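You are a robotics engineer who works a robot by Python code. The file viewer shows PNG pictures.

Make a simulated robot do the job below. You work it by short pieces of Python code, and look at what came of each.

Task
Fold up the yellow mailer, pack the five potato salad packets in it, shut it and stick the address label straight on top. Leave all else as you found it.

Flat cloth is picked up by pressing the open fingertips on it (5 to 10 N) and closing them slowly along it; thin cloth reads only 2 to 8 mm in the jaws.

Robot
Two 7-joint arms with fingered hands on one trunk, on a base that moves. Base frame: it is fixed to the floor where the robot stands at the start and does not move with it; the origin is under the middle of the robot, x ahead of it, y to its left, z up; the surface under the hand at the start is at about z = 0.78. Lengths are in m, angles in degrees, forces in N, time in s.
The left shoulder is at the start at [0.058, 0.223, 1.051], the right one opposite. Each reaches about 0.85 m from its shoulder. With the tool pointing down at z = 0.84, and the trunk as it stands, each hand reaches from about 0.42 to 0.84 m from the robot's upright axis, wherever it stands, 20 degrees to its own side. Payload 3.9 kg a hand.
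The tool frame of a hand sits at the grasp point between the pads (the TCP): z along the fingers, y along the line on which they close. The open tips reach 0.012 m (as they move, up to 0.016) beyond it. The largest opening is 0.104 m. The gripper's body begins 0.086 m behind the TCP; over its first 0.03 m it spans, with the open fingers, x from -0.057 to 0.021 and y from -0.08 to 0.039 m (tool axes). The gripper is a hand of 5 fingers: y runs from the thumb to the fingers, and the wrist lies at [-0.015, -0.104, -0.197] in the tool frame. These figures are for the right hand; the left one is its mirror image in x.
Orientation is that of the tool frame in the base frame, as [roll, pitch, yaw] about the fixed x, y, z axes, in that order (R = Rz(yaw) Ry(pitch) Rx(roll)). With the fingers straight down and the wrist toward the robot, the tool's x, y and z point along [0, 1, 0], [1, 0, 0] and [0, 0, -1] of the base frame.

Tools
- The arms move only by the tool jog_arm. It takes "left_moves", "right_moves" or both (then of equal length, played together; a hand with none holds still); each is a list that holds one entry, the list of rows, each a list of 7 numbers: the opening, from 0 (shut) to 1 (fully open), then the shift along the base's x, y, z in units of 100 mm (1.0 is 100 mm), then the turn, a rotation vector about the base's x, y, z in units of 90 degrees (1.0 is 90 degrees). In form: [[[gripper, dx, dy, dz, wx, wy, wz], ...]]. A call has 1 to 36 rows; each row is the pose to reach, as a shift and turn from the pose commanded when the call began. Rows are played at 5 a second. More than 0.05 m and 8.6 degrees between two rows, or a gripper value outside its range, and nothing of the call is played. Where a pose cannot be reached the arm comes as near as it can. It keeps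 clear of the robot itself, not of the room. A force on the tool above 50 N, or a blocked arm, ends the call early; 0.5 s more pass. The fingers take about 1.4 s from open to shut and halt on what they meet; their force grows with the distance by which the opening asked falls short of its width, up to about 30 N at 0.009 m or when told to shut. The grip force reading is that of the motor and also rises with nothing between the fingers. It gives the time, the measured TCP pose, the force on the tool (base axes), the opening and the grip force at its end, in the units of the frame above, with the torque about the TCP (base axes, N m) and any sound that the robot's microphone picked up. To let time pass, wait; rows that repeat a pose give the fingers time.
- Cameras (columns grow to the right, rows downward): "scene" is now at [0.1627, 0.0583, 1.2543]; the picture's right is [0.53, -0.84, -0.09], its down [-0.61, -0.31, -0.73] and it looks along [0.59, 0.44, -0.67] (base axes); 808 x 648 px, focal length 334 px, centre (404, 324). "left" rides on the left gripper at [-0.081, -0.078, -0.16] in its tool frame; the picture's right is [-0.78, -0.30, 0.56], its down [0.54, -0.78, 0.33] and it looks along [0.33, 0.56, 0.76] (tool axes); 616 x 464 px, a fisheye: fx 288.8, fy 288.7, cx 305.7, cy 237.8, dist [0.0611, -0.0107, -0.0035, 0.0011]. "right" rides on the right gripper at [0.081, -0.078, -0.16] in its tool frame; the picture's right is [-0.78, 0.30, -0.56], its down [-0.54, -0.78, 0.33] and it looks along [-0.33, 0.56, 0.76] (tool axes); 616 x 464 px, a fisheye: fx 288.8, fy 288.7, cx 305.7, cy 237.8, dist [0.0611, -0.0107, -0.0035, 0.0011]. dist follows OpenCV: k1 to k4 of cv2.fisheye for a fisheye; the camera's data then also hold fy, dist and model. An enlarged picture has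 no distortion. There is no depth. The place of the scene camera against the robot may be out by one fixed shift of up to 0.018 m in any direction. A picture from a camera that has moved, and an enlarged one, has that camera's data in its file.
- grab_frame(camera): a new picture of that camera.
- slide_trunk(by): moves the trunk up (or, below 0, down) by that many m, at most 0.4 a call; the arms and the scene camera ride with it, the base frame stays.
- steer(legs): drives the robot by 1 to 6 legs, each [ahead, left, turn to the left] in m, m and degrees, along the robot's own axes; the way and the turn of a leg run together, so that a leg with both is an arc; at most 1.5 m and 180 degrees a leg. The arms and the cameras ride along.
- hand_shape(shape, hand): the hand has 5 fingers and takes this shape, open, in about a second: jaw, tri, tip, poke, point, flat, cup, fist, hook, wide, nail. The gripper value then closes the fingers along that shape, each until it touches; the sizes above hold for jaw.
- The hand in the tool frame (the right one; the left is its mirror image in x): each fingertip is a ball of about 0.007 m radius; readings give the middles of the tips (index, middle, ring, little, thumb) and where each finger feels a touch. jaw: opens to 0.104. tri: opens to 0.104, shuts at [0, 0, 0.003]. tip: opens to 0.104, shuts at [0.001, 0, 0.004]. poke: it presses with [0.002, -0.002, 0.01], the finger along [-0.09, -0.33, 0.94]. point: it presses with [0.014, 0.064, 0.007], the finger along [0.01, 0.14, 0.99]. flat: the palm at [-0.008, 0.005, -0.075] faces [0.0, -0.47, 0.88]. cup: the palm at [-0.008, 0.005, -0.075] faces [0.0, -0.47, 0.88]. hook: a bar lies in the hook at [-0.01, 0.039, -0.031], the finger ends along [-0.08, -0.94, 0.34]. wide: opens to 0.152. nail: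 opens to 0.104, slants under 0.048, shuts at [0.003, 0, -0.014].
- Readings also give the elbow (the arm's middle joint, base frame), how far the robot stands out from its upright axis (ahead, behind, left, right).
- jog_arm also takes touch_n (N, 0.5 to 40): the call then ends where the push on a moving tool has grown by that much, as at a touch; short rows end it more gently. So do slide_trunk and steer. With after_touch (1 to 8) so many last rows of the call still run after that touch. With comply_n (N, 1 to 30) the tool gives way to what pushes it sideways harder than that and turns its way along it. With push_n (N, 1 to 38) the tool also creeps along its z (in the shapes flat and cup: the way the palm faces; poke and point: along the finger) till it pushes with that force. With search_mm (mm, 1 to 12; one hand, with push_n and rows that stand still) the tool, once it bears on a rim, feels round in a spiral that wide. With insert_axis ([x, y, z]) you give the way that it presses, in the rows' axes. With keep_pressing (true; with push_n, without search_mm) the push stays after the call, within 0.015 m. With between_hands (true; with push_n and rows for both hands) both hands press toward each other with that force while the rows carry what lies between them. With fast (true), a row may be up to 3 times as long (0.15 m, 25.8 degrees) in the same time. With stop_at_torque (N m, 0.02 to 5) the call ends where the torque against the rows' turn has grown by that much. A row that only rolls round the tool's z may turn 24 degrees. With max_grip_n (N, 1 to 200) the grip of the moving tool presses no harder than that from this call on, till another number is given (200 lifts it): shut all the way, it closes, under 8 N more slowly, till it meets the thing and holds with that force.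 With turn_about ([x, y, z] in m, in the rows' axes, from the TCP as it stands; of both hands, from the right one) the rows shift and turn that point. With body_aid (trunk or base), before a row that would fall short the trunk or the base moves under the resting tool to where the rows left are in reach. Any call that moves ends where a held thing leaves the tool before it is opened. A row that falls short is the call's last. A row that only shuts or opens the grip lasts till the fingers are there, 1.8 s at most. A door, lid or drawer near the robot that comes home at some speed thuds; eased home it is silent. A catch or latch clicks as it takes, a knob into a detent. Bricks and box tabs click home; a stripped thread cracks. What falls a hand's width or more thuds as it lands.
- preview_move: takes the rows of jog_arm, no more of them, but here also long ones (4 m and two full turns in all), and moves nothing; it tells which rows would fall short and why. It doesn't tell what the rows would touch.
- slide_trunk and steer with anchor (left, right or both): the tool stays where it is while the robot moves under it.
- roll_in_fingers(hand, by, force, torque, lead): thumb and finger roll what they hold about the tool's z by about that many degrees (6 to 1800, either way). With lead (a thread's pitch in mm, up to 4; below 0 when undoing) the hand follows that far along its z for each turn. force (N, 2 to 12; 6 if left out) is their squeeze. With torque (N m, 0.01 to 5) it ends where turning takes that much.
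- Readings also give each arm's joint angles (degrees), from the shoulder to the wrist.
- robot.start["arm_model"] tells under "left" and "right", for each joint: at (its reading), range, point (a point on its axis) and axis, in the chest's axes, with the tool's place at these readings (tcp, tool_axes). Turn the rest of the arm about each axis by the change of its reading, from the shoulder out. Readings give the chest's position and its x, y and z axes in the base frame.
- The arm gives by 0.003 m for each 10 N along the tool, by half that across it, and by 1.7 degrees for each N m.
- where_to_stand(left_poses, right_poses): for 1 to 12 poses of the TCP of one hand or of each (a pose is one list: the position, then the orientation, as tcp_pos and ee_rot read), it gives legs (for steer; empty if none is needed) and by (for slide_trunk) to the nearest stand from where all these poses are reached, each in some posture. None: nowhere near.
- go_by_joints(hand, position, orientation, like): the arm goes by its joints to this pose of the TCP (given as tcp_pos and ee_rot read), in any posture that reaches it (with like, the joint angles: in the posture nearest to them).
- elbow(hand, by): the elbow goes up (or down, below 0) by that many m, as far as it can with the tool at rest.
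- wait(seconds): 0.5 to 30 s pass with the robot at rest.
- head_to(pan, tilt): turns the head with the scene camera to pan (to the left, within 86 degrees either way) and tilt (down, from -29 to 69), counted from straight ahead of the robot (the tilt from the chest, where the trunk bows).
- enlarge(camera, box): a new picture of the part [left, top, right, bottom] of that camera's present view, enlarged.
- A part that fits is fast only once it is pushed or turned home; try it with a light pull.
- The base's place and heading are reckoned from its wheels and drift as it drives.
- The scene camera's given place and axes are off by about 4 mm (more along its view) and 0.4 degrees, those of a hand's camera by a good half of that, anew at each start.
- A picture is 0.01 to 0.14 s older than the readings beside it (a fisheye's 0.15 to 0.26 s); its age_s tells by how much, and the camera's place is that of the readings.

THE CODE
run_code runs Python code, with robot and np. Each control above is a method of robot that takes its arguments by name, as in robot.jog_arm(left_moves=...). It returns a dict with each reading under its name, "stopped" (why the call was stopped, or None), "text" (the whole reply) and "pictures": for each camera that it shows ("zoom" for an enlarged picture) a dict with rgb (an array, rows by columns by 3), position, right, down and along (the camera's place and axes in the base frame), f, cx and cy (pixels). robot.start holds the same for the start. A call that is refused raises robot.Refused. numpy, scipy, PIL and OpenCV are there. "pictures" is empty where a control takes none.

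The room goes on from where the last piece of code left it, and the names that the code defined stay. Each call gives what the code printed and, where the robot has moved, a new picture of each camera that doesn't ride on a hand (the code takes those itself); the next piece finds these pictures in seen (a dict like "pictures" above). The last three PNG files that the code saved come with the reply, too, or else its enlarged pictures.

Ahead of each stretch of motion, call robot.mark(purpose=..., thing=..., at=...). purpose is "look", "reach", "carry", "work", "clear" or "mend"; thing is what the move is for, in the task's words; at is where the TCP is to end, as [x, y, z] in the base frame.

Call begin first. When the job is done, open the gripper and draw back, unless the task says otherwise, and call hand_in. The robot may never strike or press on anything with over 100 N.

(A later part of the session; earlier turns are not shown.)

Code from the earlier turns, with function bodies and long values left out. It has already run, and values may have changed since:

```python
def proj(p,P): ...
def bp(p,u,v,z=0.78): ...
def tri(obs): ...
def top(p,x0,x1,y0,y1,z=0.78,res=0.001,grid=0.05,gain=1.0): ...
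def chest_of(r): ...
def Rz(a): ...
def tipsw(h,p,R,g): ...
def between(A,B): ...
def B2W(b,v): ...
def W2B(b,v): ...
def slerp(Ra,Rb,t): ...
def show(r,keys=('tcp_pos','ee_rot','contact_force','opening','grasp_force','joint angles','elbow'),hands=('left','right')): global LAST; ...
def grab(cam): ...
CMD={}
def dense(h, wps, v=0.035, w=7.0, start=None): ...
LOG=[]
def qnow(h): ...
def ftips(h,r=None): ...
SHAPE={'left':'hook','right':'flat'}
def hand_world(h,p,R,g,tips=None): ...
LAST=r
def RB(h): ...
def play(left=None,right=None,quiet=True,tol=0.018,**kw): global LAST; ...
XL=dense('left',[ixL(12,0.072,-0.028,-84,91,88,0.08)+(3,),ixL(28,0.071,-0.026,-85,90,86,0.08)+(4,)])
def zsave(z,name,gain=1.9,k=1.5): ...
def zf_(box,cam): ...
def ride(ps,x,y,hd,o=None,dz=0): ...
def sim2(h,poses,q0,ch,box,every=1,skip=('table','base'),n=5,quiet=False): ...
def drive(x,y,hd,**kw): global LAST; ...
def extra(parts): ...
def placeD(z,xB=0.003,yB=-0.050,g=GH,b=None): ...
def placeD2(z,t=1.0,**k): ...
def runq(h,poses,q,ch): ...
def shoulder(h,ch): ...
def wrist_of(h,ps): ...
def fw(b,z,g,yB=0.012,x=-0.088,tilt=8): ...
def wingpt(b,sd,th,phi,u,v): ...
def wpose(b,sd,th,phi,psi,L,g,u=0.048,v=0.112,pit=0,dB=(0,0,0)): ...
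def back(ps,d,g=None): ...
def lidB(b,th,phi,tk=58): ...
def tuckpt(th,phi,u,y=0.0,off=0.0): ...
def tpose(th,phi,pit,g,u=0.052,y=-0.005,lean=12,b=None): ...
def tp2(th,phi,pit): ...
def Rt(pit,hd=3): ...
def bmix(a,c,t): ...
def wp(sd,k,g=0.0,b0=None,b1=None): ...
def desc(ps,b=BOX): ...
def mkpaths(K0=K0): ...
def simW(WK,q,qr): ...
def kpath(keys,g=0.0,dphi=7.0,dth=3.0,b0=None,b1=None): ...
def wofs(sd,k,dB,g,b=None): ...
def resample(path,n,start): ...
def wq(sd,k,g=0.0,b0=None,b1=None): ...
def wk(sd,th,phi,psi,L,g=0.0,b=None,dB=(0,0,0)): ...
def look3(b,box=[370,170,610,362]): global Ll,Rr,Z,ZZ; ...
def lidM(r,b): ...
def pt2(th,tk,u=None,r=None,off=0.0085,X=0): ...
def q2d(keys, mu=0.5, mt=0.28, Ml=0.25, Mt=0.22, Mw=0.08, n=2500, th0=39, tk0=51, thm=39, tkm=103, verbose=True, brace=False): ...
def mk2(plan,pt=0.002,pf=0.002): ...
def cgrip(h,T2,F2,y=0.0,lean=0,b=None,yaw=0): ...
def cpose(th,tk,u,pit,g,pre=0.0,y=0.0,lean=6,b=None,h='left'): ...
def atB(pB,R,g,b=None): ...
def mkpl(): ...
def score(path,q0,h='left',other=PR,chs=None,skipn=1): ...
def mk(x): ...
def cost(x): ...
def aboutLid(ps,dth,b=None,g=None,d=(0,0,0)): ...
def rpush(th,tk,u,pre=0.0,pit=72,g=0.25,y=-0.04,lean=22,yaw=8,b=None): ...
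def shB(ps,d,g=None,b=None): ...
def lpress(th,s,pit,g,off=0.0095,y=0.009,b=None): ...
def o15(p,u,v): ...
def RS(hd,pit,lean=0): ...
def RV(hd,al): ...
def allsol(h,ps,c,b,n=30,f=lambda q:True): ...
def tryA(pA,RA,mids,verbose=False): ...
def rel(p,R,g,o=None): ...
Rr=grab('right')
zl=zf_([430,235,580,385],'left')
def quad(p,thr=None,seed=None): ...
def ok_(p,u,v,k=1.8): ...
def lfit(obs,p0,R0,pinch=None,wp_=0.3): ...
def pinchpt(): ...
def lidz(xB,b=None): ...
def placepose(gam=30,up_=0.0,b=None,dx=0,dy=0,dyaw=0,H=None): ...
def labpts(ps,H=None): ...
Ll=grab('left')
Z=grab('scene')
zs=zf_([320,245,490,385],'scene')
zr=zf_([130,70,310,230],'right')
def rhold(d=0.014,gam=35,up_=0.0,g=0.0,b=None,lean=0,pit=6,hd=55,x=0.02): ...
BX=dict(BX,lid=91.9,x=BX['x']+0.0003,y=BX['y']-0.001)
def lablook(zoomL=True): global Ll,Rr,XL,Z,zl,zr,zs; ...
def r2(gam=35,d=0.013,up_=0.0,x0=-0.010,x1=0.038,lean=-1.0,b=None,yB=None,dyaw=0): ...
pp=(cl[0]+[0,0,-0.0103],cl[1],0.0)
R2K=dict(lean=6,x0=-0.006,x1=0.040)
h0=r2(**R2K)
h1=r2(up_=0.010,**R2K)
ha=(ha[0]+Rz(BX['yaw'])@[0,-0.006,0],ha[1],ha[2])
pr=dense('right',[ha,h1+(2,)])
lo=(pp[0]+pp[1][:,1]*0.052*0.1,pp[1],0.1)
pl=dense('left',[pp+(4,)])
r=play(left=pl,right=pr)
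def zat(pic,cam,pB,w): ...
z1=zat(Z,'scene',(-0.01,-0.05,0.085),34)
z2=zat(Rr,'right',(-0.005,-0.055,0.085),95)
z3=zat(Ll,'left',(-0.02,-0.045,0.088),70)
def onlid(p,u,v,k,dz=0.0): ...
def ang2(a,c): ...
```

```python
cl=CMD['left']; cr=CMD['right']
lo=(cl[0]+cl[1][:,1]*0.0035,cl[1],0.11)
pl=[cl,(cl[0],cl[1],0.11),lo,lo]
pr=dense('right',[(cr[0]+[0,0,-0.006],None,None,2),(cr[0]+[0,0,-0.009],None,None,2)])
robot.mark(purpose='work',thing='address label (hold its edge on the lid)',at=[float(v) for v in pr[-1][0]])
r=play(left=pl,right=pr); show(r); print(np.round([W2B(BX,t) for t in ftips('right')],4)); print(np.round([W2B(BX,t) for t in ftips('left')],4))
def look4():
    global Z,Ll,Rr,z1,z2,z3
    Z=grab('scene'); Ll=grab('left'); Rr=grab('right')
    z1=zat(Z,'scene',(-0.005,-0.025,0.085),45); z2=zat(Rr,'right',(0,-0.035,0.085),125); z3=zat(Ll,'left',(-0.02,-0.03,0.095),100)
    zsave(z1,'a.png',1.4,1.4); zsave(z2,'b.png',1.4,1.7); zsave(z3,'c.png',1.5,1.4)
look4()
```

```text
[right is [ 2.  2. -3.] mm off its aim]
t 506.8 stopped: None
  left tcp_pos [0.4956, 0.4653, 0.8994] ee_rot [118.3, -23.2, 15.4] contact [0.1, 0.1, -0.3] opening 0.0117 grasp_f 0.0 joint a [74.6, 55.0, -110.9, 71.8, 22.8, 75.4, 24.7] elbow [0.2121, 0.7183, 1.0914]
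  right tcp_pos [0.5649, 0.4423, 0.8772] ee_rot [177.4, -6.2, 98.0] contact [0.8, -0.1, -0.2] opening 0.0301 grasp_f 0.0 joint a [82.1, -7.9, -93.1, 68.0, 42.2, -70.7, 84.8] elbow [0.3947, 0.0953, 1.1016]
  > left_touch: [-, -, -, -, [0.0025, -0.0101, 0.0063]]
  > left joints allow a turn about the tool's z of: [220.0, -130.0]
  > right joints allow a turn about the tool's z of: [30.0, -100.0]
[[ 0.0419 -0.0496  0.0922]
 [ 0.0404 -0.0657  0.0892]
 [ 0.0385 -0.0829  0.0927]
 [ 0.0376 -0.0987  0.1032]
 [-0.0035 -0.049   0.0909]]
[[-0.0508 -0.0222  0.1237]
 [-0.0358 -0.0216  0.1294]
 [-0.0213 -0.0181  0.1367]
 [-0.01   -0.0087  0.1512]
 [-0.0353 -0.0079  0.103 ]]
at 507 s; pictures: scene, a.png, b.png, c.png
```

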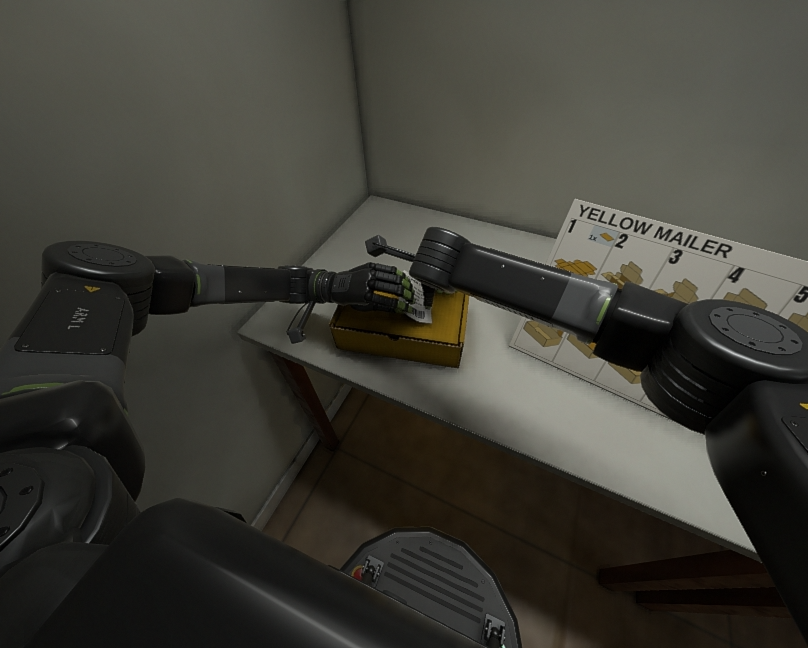

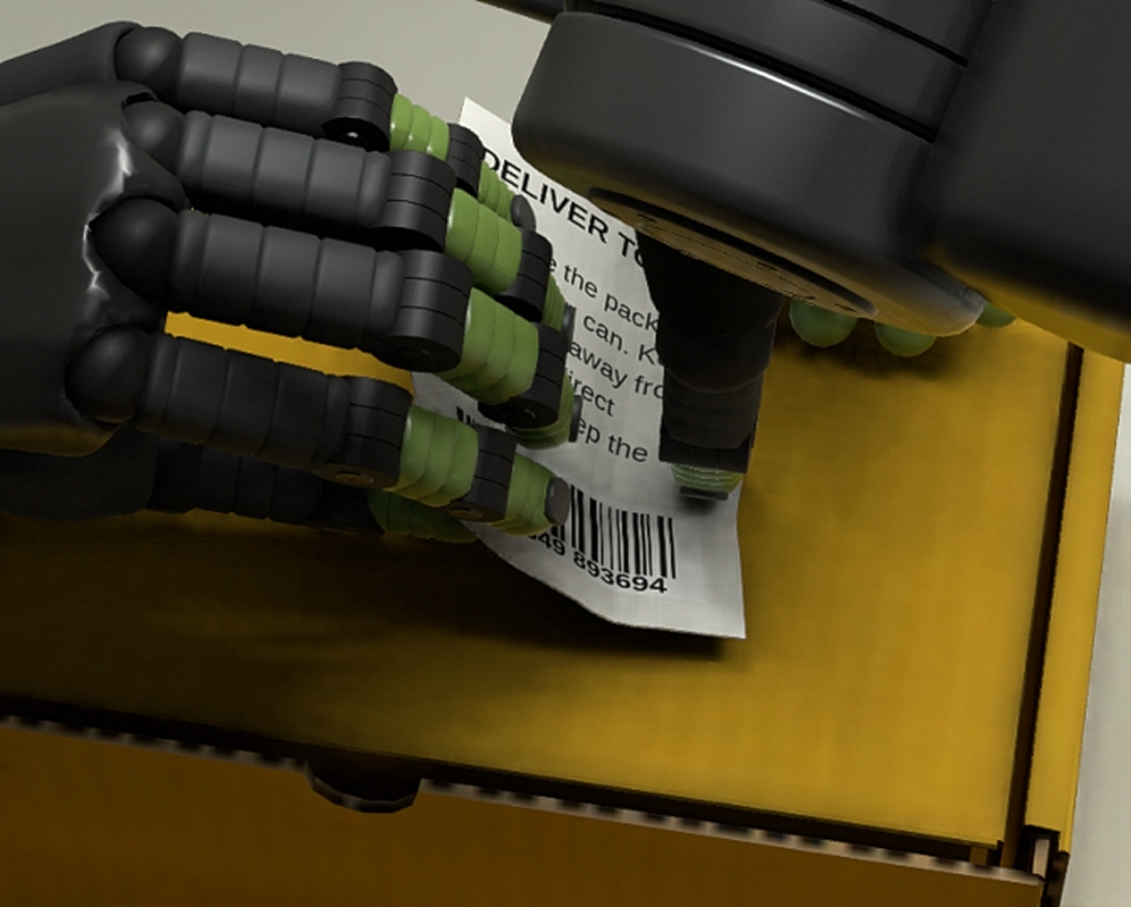

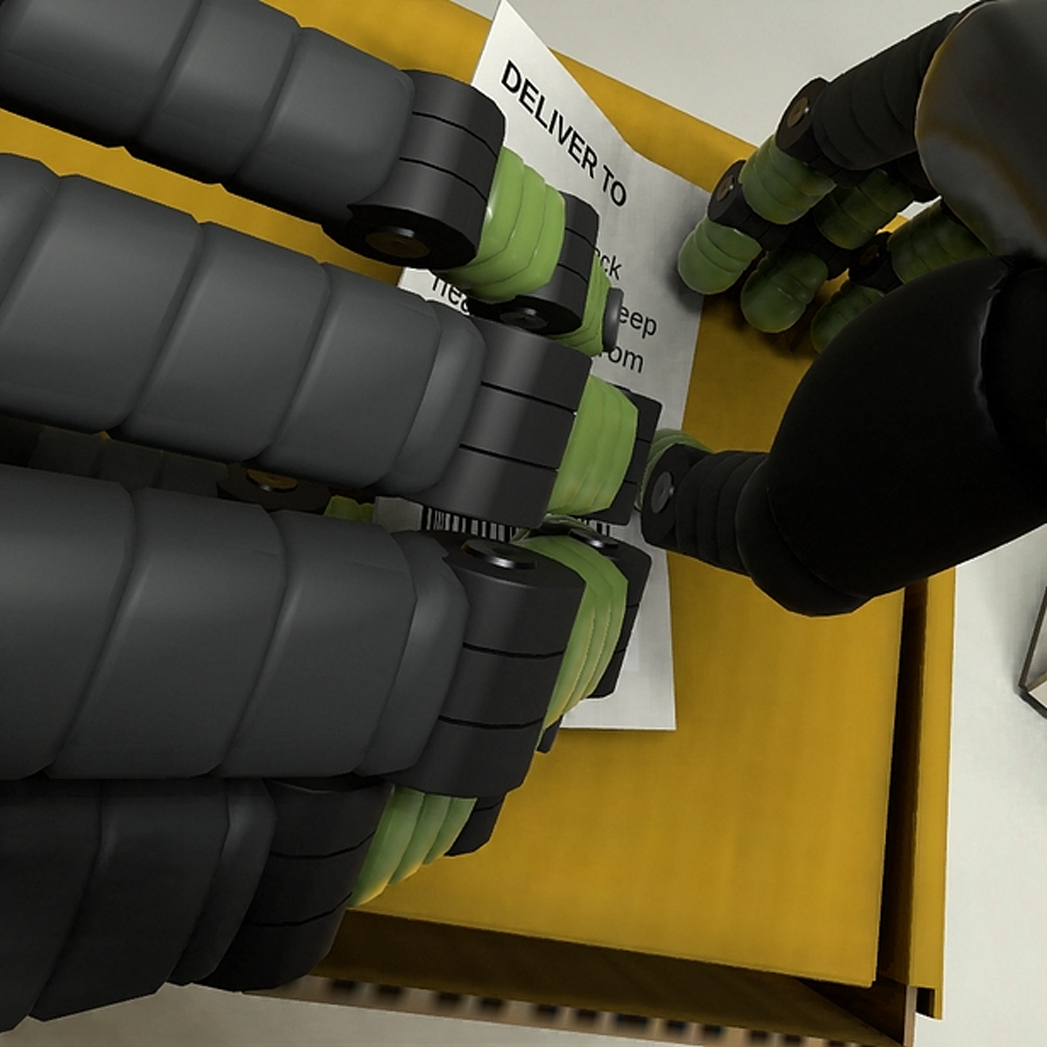

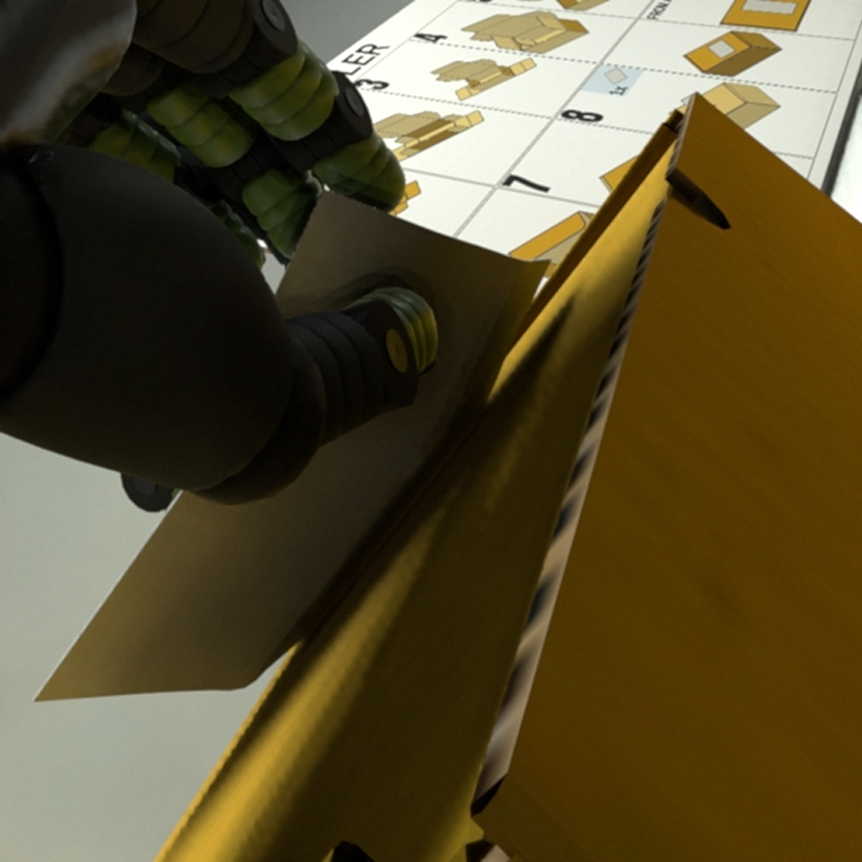

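```python
cl=CMD['left']; cr=CMD['right']
hf=r2(gam=0,d=0.0075,up_=-0.0005,lean=-1,x0=-0.006,x1=0.040)
print(np.round([W2B(BX,t) for t in tipsw('right',*hf)],4), np.round(hf[0]-cr[0],4))
hdir=-cl[1][:,2]*[1,1,0]; hdir/=np.linalg.norm(hdir); print(np.round(Rz(-BX['yaw'])@hdir,2))
w1=(cl[0]+hdir*0.004,cl[1],0.11); w2=(cl[0]+hdir*0.05+[0,0,0.002],cl[1],0.11)
pl=dense('left',[cl+(1,),w1+(3,),w2+(6,)]); pr=dense('right',[(hf[0]+[0,0,0.0005],slerp(cr[1],hf[1],0.7),hf[2],3),hf+(2,)])
print([round(between(hand_world('left',*a),hand_world('right',*c))[0]*1000) for a,c in zip(pl,pr)])
q=sim2('left',pl,qnow('left'),chest_of(LAST),BX,every=9,n=4)
```

```text
[[ 0.04   -0.0494  0.0878]
 [ 0.0377 -0.0663  0.0876]
 [ 0.0363 -0.0825  0.0919]
 [ 0.0341 -0.0972  0.1061]
 [-0.006  -0.0493  0.0862]] [-0.0004  0.0013 -0.0073]
[-0.21  0.98  0.  ]
[10, 9, 8, 8, 14]
0 [0.496 0.466 0.9  ] e0 [  74   55 -111   71   23   76   25] m36 el [0.21 0.72 1.09] thumb/lid:10 wrist/oL:19 wrist/sL:19 wrist/iL:20
9 [0.473 0.51  0.902] e0 [  74   59 -112   70   21   81   25] m34 el [0.19 0.73 1.1 ] thumb/lid:13 thumb/iL:17 thumb/sL:17 thumb/wL:18
   worst thumb/lid:10@0 thumb/iL:17@9 thumb/sL:17@9 thumb/wL:18@9 wrist/oL:19@0 wrist/FL:21@0
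at 507 s; pictures: none, as the robot has not moved
```

```python
robot.mark(purpose='work',thing='address label (press its edge, slide thumb out)',at=[float(v) for v in hf[0]])
r=play(left=pl,right=pr); show(r); print(np.round([W2B(BX,t) for t in ftips('right')],4)); print(np.round([W2B(BX,t) for t in ftips('left')],4))
look4()
```

```text
t 509.6 stopped: None
  left tcp_pos [0.4716, 0.5102, 0.9022] ee_rot [118.3, -23.2, 15.4] contact [0.1, 0.3, -0.2] opening 0.0107 grasp_f 0.0 joint a [74.0, 59.9, -110.8, 70.5, 20.7, 81.0, 25.9] elbow [0.1849, 0.7314, 1.0979]
  right tcp_pos [0.5622, 0.4442, 0.8763] ee_rot [177.1, 0.3, 97.6] contact [-1.4, 1.1, 10.1] opening 0.0302 grasp_f 0.1 joint a [81.0, -12.6, -91.5, 62.3, 40.0, -75.9, 79.6] elbow [0.3847, 0.1192, 1.0981]
  > right_touch: [-, -, -, -, [0.0041, -0.0271, 0.0123]]
  > left joints allow a turn about the tool's z of: [220.0, -110.0]
  > right joints allow a turn about the tool's z of: [20.0, -100.0]
[[ 0.0398 -0.0475  0.0908]
 [ 0.0382 -0.0639  0.0896]
 [ 0.0361 -0.0805  0.095 ]
 [ 0.0353 -0.095   0.1073]
 [-0.0056 -0.0466  0.0898]]
[[-0.0619  0.0275  0.1245]
 [-0.0471  0.0281  0.1322]
 [-0.0323  0.0317  0.1405]
 [-0.0213  0.041   0.154 ]
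 [-0.0477  0.041   0.1064]]
at 510 s; pictures: scene, a.png, b.png, c.png
```

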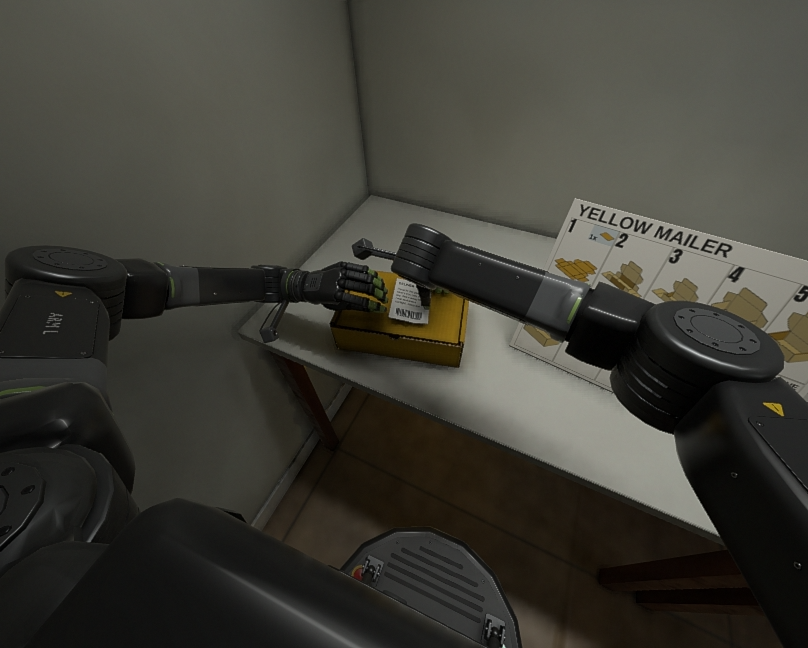

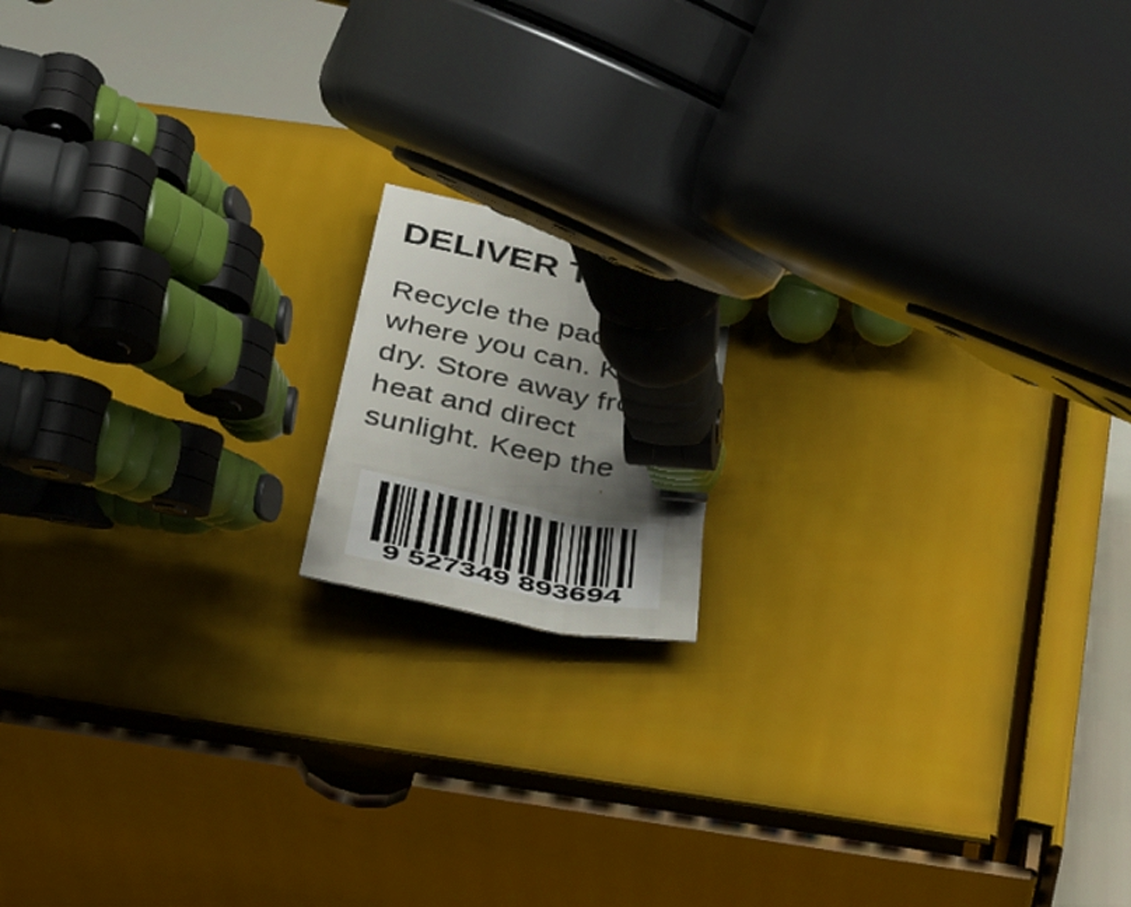

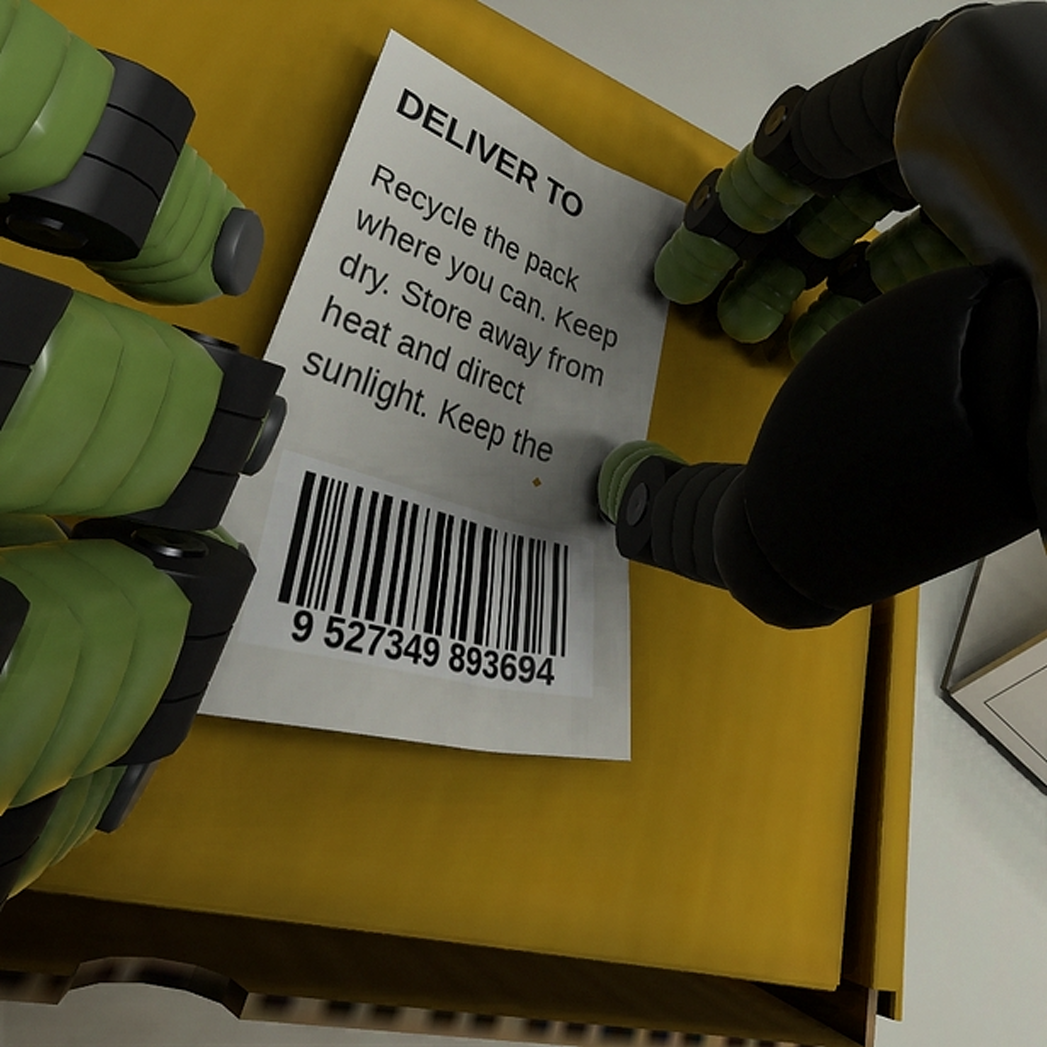

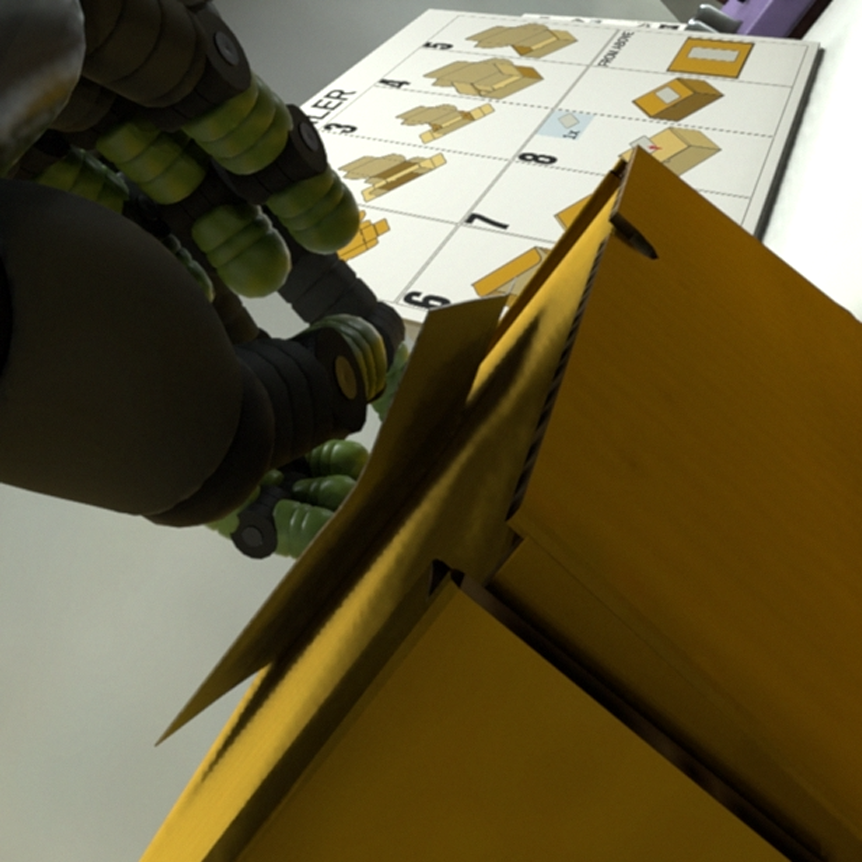

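```python
print(SHAPE)
for t in LOG:
    if 'shape: flat' in t and 'touch' in t:
        print([l for l in t.split('\n') if any(w in l for w in ('touch','contact_force','ee_rot','fingertips')) and l.startswith('right' if 'right_shape: flat' in t else 'left')]); 
        nflat=globals().get('nflat',0)+1
        if nflat>5: break
e=[onlid(z2,*a,1.7) for a in ((668,305),(650,438))]; print(np.round(e,4),ang2(e[1],e[0]))
e=[onlid(z2,*a,1.7) for a in ((835,988),(872,630))]; print(np.round(e,4),ang2(e[0],e[1]))
for n,o_ in (('NR',[ok_(z1,696,641,1.4),ok_(z2,630,760,1.7),ok_(z3,503,296,1.4)]),('NL',[ok_(z1,301,575,1.4),ok_(z3,428,311,1.4)]),('FL',[ok_(z1,386,184,1.4),ok_(z2,391,29,1.7),ok_(z3,155,745,1.4)])):
    X,e=tri(o_); print(n,np.round(W2B(BX,X),4),[v.tolist() for v in e])
```

```text
{'left': 'jaw', 'right': 'jaw'}
['right_ee_rot: [155.6, 0.0, 177.3]', 'right_contact_force: [0.9, -0.7, 6.9]', 'right_fingertips: [[0.0115, 0.0966, -0.0252], [-0.0112, 0.1078, -0.0213], [-0.0329, 0.0989, -0.0246], [-0.0546, 0.0751, -0.0352], [0.041, 0.0571, -0.0474]]', 'right_touch: [[0.0113, 0.0948, -0.0202], [-0.0114, 0.1061, -0.0145], [-0.0334, 0.0964, -0.0185], [-0.0545, 0.0725, -0.0302], -]']
['right_ee_rot: [154.3, 0.2, 177.3]', 'right_contact_force: [1.1, 1.7, 17.3]', 'right_fingertips: [[0.0119, 0.0956, -0.0238], [-0.0112, 0.1052, -0.0202], [-0.0326, 0.0969, -0.0245], [-0.0552, 0.0758, -0.0375], [0.0403, 0.0561, -0.0456]]', 'right_touch: [[0.0118, 0.0944, -0.0201], [-0.0106, 0.1046, -0.0151], [-0.0335, 0.0951, -0.0199], -, [0.04, 0.0531, -0.0405]]']
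['right_ee_rot: [154.0, 0.6, 177.6]', 'right_contact_force: [-2.5, -1.8, 16.8]', 'right_fingertips: [[0.0125, 0.0969, -0.025], [-0.0104, 0.106, -0.0186], [-0.0317, 0.0969, -0.0232], [-0.0546, 0.0742, -0.0367], [0.041, 0.0559, -0.0471]]', 'right_touch: [[0.0124, 0.0933, -0.0193], [-0.0104, 0.104, -0.0149], [-0.0319, 0.095, -0.0187], -, [0.0408, 0.0527, -0.0405]]']
['right_ee_rot: [154.1, 0.7, 177.9]', 'right_contact_force: [-3.2, -1.0, 15.4]', 'right_fingertips: [[0.0122, 0.096, -0.0243], [-0.0109, 0.1056, -0.0189], [-0.0331, 0.0967, -0.0241], [-0.0546, 0.0742, -0.0367], [0.0402, 0.0571, -0.0471]]', 'right_touch: [[0.0124, 0.0938, -0.0202], [-0.0094, 0.1034, -0.0153], [-0.0329, 0.0955, -0.0196], -, [0.0273, 0.027, -0.0608]]']
['right_ee_rot: [154.1, 0.3, 177.9]', 'right_contact_force: [-4.1, -2.0, 15.9]', 'right_fingertips: [[0.0121, 0.0964, -0.0257], [-0.0092, 0.106, -0.0206], [-0.0332, 0.0992, -0.0255], [-0.0546, 0.0742, -0.0367], [0.0408, 0.0572, -0.0476]]', 'right_touch: [[0.0123, 0.0942, -0.0207], [-0.0098, 0.1045, -0.0162], [-0.0336, 0.0962, -0.0206], -, [0.0247, 0.0041, -0.0651]]']
['right_ee_rot: [155.4, -0.2, -178.8]', 'right_contact_force: [2.7, -0.4, 7.2]', 'right_fingertips: [[0.0118, 0.0948, -0.0243], [-0.0105, 0.1057, -0.0196], [-0.0333, 0.0977, -0.0243], [-0.0546, 0.0742, -0.0367], [0.0405, 0.0556, -0.0469]]', 'right_touch: [[0.0122, 0.0938, -0.0186], [-0.0092, 0.1039, -0.0148], [-0.0335, 0.0948, -0.0197], -, [0.0484, 0.0577, -0.0398]]']
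[[ 0.0384 -0.05    0.081 ]
 [ 0.0091 -0.053   0.08  ]] 5.87
[[-0.0759 -0.1177  0.0772]
 [-0.0125 -0.1185  0.0793]] -0.65
NR [-0.0463 -0.0575  0.0863] [[1.1, -6.8], [-2.5, -7.0], [6.5, -6.0]]
NL [-0.0555  0.0168  0.098 ] [[-0.3, -1.8], [1.7, -0.4]]
FL [0.0584 0.026  0.0924] [[-1.4, -3.3], [1.1, 4.9], [-1.4, 2.2]]
at 510 s; pictures: none, as the robot has not moved
```

```python
import inspect
look4()
show(LAST)
```

```text
t 509.6 stopped: None
  left tcp_pos [0.4716, 0.5102, 0.9022] ee_rot [118.3, -23.2, 15.4] contact [0.1, 0.3, -0.2] opening 0.0107 grasp_f 0.0 joint a [74.0, 59.9, -110.8, 70.5, 20.7, 81.0, 25.9] elbow [0.1849, 0.7314, 1.0979]
  right tcp_pos [0.5622, 0.4442, 0.8763] ee_rot [177.1, 0.3, 97.6] contact [-1.4, 1.1, 10.1] opening 0.0302 grasp_f 0.1 joint a [81.0, -12.6, -91.5, 62.3, 40.0, -75.9, 79.6] elbow [0.3847, 0.1192, 1.0981]
  > right_touch: [-, -, -, -, [0.0041, -0.0271, 0.0123]]
  > left joints allow a turn about the tool's z of: [220.0, -110.0]
  > right joints allow a turn about the tool's z of: [20.0, -100.0]
at 510 s; pictures: a.png, b.png, c.png
```

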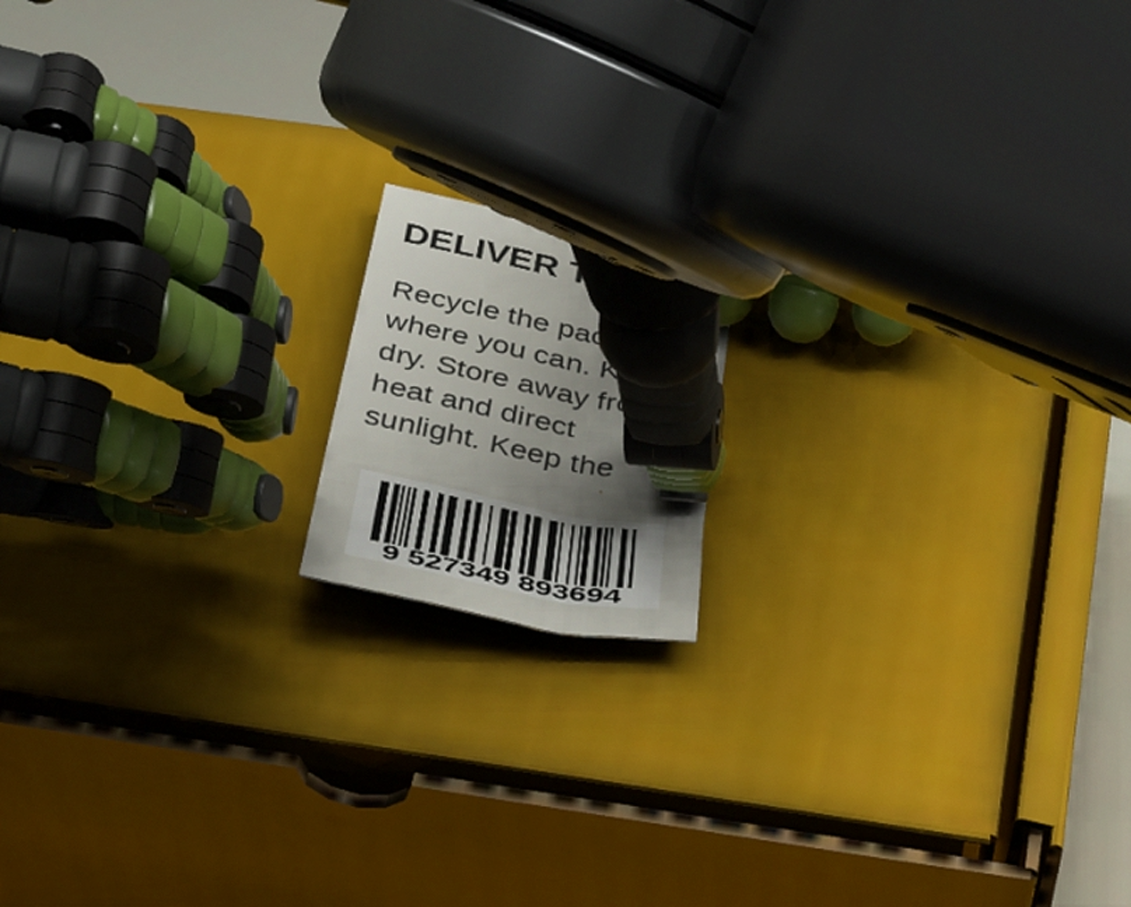

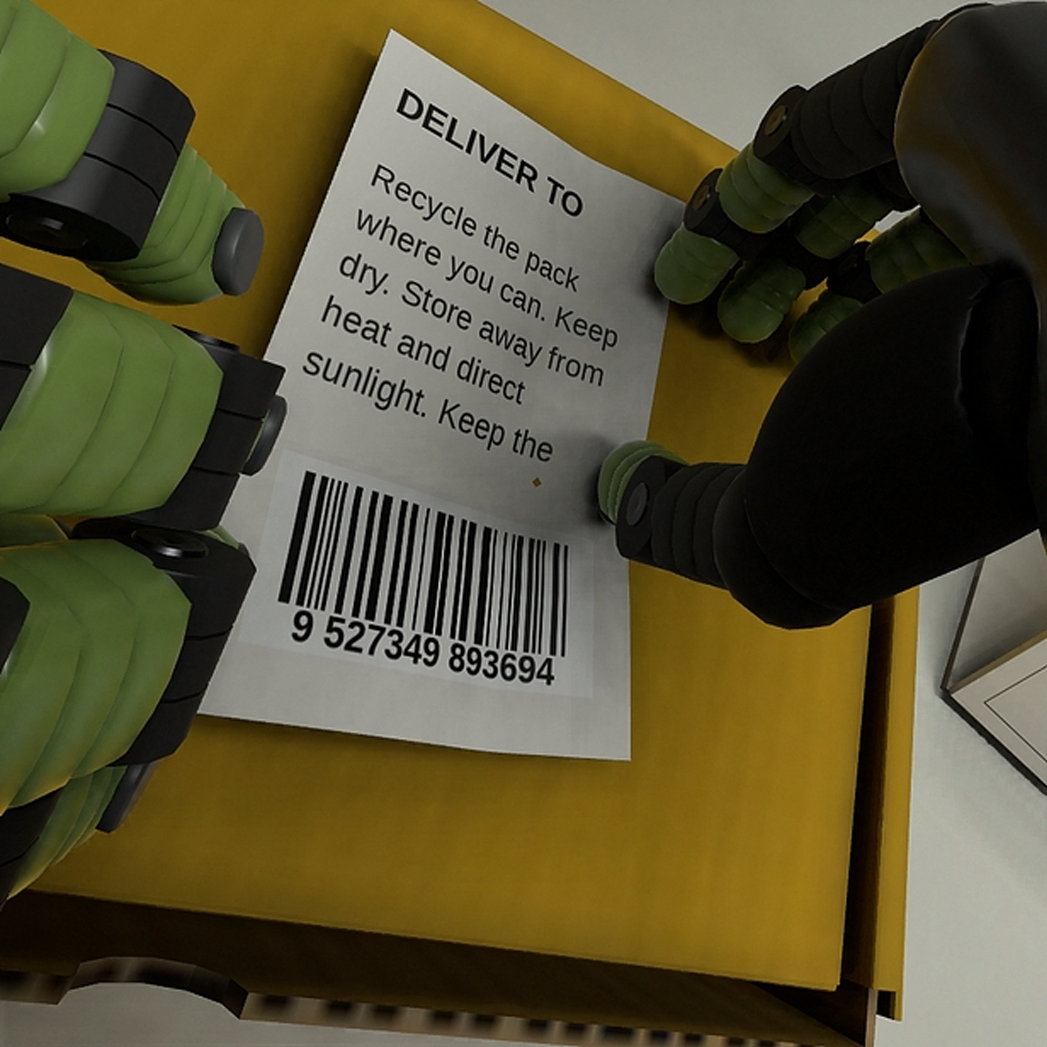

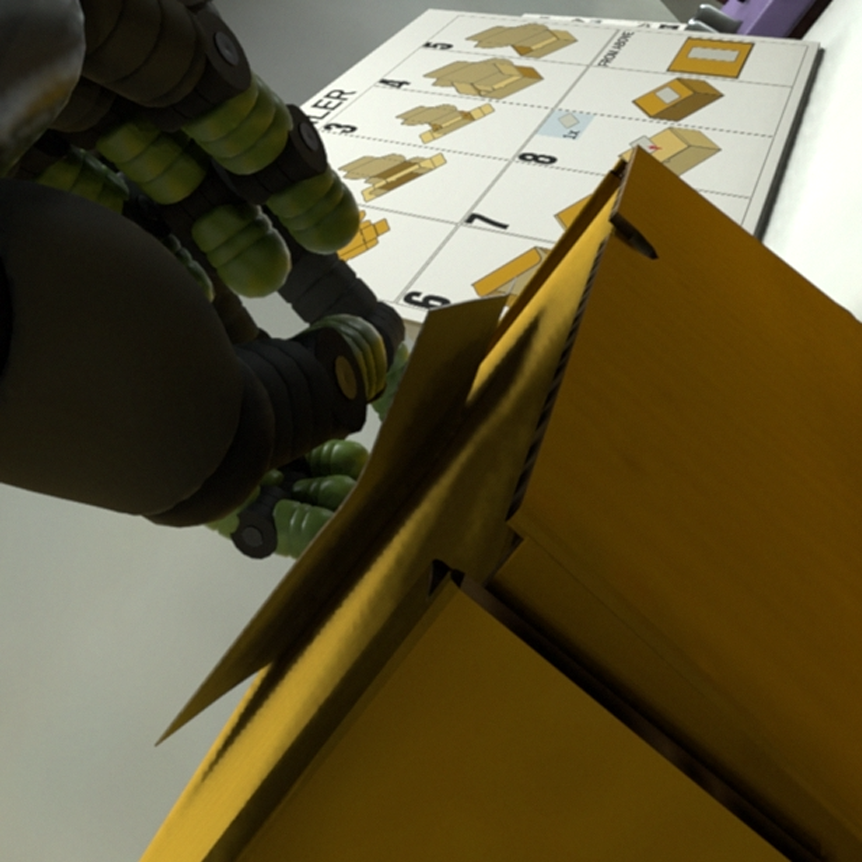

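```python
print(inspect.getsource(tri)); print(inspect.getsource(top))
F={'FL':((386,184),(391,30)),'NR':((696,641),(630,760)),'dot':((600,492),(537,482)),'bTL':((380,481),(306,472)),'bBR':((633,587),(566,657)),'bTR':((636,530),(568,546)),'bBL':((371,540),(279,601)),'D':((408,224),(403,90)),'Dbl':((404,242),(397,109)),'R':((396,282),(378,165)),'s':((365,421),(303,368)),'e':((612,472),(551,457)),'lidNR':((989,843),(834,989))}
P3={}
for k,(a,b) in F.items():
    X=tri(ok_(z1,*a,1.4),ok_(z2,*b,1.7))
    X=X[0] if isinstance(X,tuple) else X
    P3[k]=W2B(BX,X); print(k,np.round(P3[k],4))
print('lid right edge', [np.round(onlid(z2,*u,1.7),4) for u in [(834,989),(852,790),(868,615)]])
print('lid front edge', [np.round(onlid(z2,*u,1.7),4) for u in [(834,989),(400,936),(30,890)]])
print('lid back edge', [np.round(onlid(z2,*u,1.7),4) for u in [(480,2),(735,147)]])
print('label right edge', [np.round(onlid(z2,*u,1.7),4) for u in [(667,310),(658,375),(650,435),(630,565),(630,760)]])
```

```text
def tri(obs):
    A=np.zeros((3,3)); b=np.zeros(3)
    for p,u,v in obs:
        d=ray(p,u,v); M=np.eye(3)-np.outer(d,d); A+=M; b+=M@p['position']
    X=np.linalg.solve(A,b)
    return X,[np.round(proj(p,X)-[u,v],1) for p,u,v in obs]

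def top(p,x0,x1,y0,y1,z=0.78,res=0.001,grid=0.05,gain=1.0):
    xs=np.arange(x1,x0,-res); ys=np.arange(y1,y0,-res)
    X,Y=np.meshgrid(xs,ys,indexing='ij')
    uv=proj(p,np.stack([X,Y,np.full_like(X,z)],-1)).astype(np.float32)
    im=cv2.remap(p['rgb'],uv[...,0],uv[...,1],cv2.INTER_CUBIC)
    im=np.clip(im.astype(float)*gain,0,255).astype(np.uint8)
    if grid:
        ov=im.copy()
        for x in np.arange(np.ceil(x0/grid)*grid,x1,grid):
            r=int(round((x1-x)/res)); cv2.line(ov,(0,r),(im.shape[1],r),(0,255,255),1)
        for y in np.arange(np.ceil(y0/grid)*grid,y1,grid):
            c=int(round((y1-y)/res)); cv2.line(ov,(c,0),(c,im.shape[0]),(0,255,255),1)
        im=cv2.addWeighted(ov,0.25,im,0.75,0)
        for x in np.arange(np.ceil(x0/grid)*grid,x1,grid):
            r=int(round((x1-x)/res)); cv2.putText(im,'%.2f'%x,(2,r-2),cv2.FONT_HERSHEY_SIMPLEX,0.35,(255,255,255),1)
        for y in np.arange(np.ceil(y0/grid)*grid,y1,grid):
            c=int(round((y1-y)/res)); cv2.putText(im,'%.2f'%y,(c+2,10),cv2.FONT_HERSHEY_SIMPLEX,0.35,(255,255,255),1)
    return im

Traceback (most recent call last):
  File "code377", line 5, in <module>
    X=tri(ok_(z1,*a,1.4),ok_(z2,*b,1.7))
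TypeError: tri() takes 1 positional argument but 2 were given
at 510 s; pictures: none, as the robot has not moved
```

```python
P3={}
for k,(a,b) in F.items():
    X,e=tri([ok_(z1,*a,1.4),ok_(z2,*b,1.7)])
    P3[k]=W2B(BX,X); print(k,np.round(P3[k],4),e)
print('lid right edge', [np.round(onlid(z2,*u,1.7),4) for u in [(834,989),(852,790),(868,615)]])
print('lid front edge', [np.round(onlid(z2,*u,1.7),4) for u in [(834,989),(400,936),(30,890)]])
print('lid back edge', [np.round(onlid(z2,*u,1.7),4) for u in [(480,2),(735,147)]])
print('label right edge', [np.round(onlid(z2,*u,1.7),4) for u in [(667,310),(658,375),(650,435),(630,565),(630,760)]])
print('scene lid right edge', [np.round(onlid(z1,*u,1.4),4) for u in [(989,843),(1052,400)]])
print('scene lid front edge', [np.round(onlid(z1,*u,1.4),4) for u in [(989,843),(500,764),(5,688)]])
print('scene lid back edge', [np.round(onlid(z1,*u,1.4),4) for u in [(150,105),(340,126)]])
print('scene label right edge', [np.round(onlid(z1,*u,1.4),4) for u in [(728,332),(722,400),(706,495),(696,641)]])
for a,b in [('bBL','bBR'),('bTL','bTR'),('s','e')]: print(a,b,ang2(P3[b],P3[a])-90)
for a,b in [('bBL','D'),('bBL','bTL'),('bBR','bTR'),('s','D'),('s','R')]: print(a,b,ang2(P3[a],P3[b]))
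```

```text
FL [0.0635 0.0267 0.0867] [array([ 0.9, -1. ]), array([-1.1,  0.5])]
NR [-0.0483 -0.058   0.0866] [array([ 1.8, -1.5]), array([-2. ,  1.2])]
dot [-0.0067 -0.0321  0.0775] [array([ 1. , -0.9]), array([-1.1,  0.5])]
bTL [-0.0199  0.0097  0.0864] [array([ 0.5, -0.2]), array([-0.6,  0.2])]
bBR [-0.035  -0.0435  0.0835] [array([ 0.9, -0.7]), array([-1. ,  0.5])]
bTR [-0.0162 -0.041   0.0787] [array([ 1.1, -1. ]), array([-1.2,  0.6])]
bBL [-0.0389  0.0072  0.0907] [array([ 0.3, -0.1]), array([-0.4,  0.1])]
D [0.0531 0.0198 0.0858] [array([ 0.5, -0.5]), array([-0.6,  0.3])]
Dbl [0.0487 0.0195 0.085 ] [array([ 1.3, -1.3]), array([-1.5,  0.6])]
R [0.0355 0.0185 0.086 ] [array([ 0.7, -0.6]), array([-0.8,  0.3])]
s [-0.0045  0.0163  0.0862] [array([ 0.1, -0.1]), array([-0.2,  0. ])]
e [-0.0013 -0.0335  0.0778] [array([ 0.7, -0.7]), array([-0.8,  0.4])]
lidNR [-0.0768 -0.1174  0.0762] [array([ 2.8, -2.7]), array([-2.6,  2. ])]
lid right edge [array([-0.0761, -0.1175,  0.0772]), array([-0.0436, -0.1172,  0.0783]), array([-0.0097, -0.1168,  0.0794])]
lid front edge [array([-0.0761, -0.1175,  0.0772]), array([-0.0766, -0.0304,  0.0772]), array([-0.0768,  0.0203,  0.0772])]
lid back edge [array([0.0852, 0.0121, 0.0826]), array([ 0.0862, -0.0581,  0.0826])]
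label right edge [array([ 0.0372, -0.05  ,  0.081 ]), array([ 0.0224, -0.0515,  0.0805]), array([ 0.0097, -0.0529,  0.0801]), array([-0.0158, -0.0549,  0.0792]), array([-0.0475, -0.0637,  0.0782])]
scene lid right edge [array([-0.0785, -0.1168,  0.0771]), array([ 0.0313, -0.1177,  0.0808])]
scene lid front edge [array([-0.0785, -0.1168,  0.0771]), array([-0.0774, -0.0254,  0.0772]), array([-0.0771,  0.071 ,  0.0772])]
scene lid back edge [array([0.0829, 0.0844, 0.0825]), array([0.0836, 0.0418, 0.0825])]
scene label right edge [array([ 0.0383, -0.0506,  0.081 ]), array([ 0.0196, -0.0523,  0.0804]), array([-0.0058, -0.053 ,  0.0795]), array([-0.0422, -0.0568,  0.0783])]
bBL bBR 4.340000000000003
bTL bTR 4.079999999999998
s e 3.680000000000007
bBL D 7.8
bBL bTL 7.63
bBR bTR 7.46
s D 3.48
s R 3.15
at 510 s; pictures: none, as the robot has not moved
```

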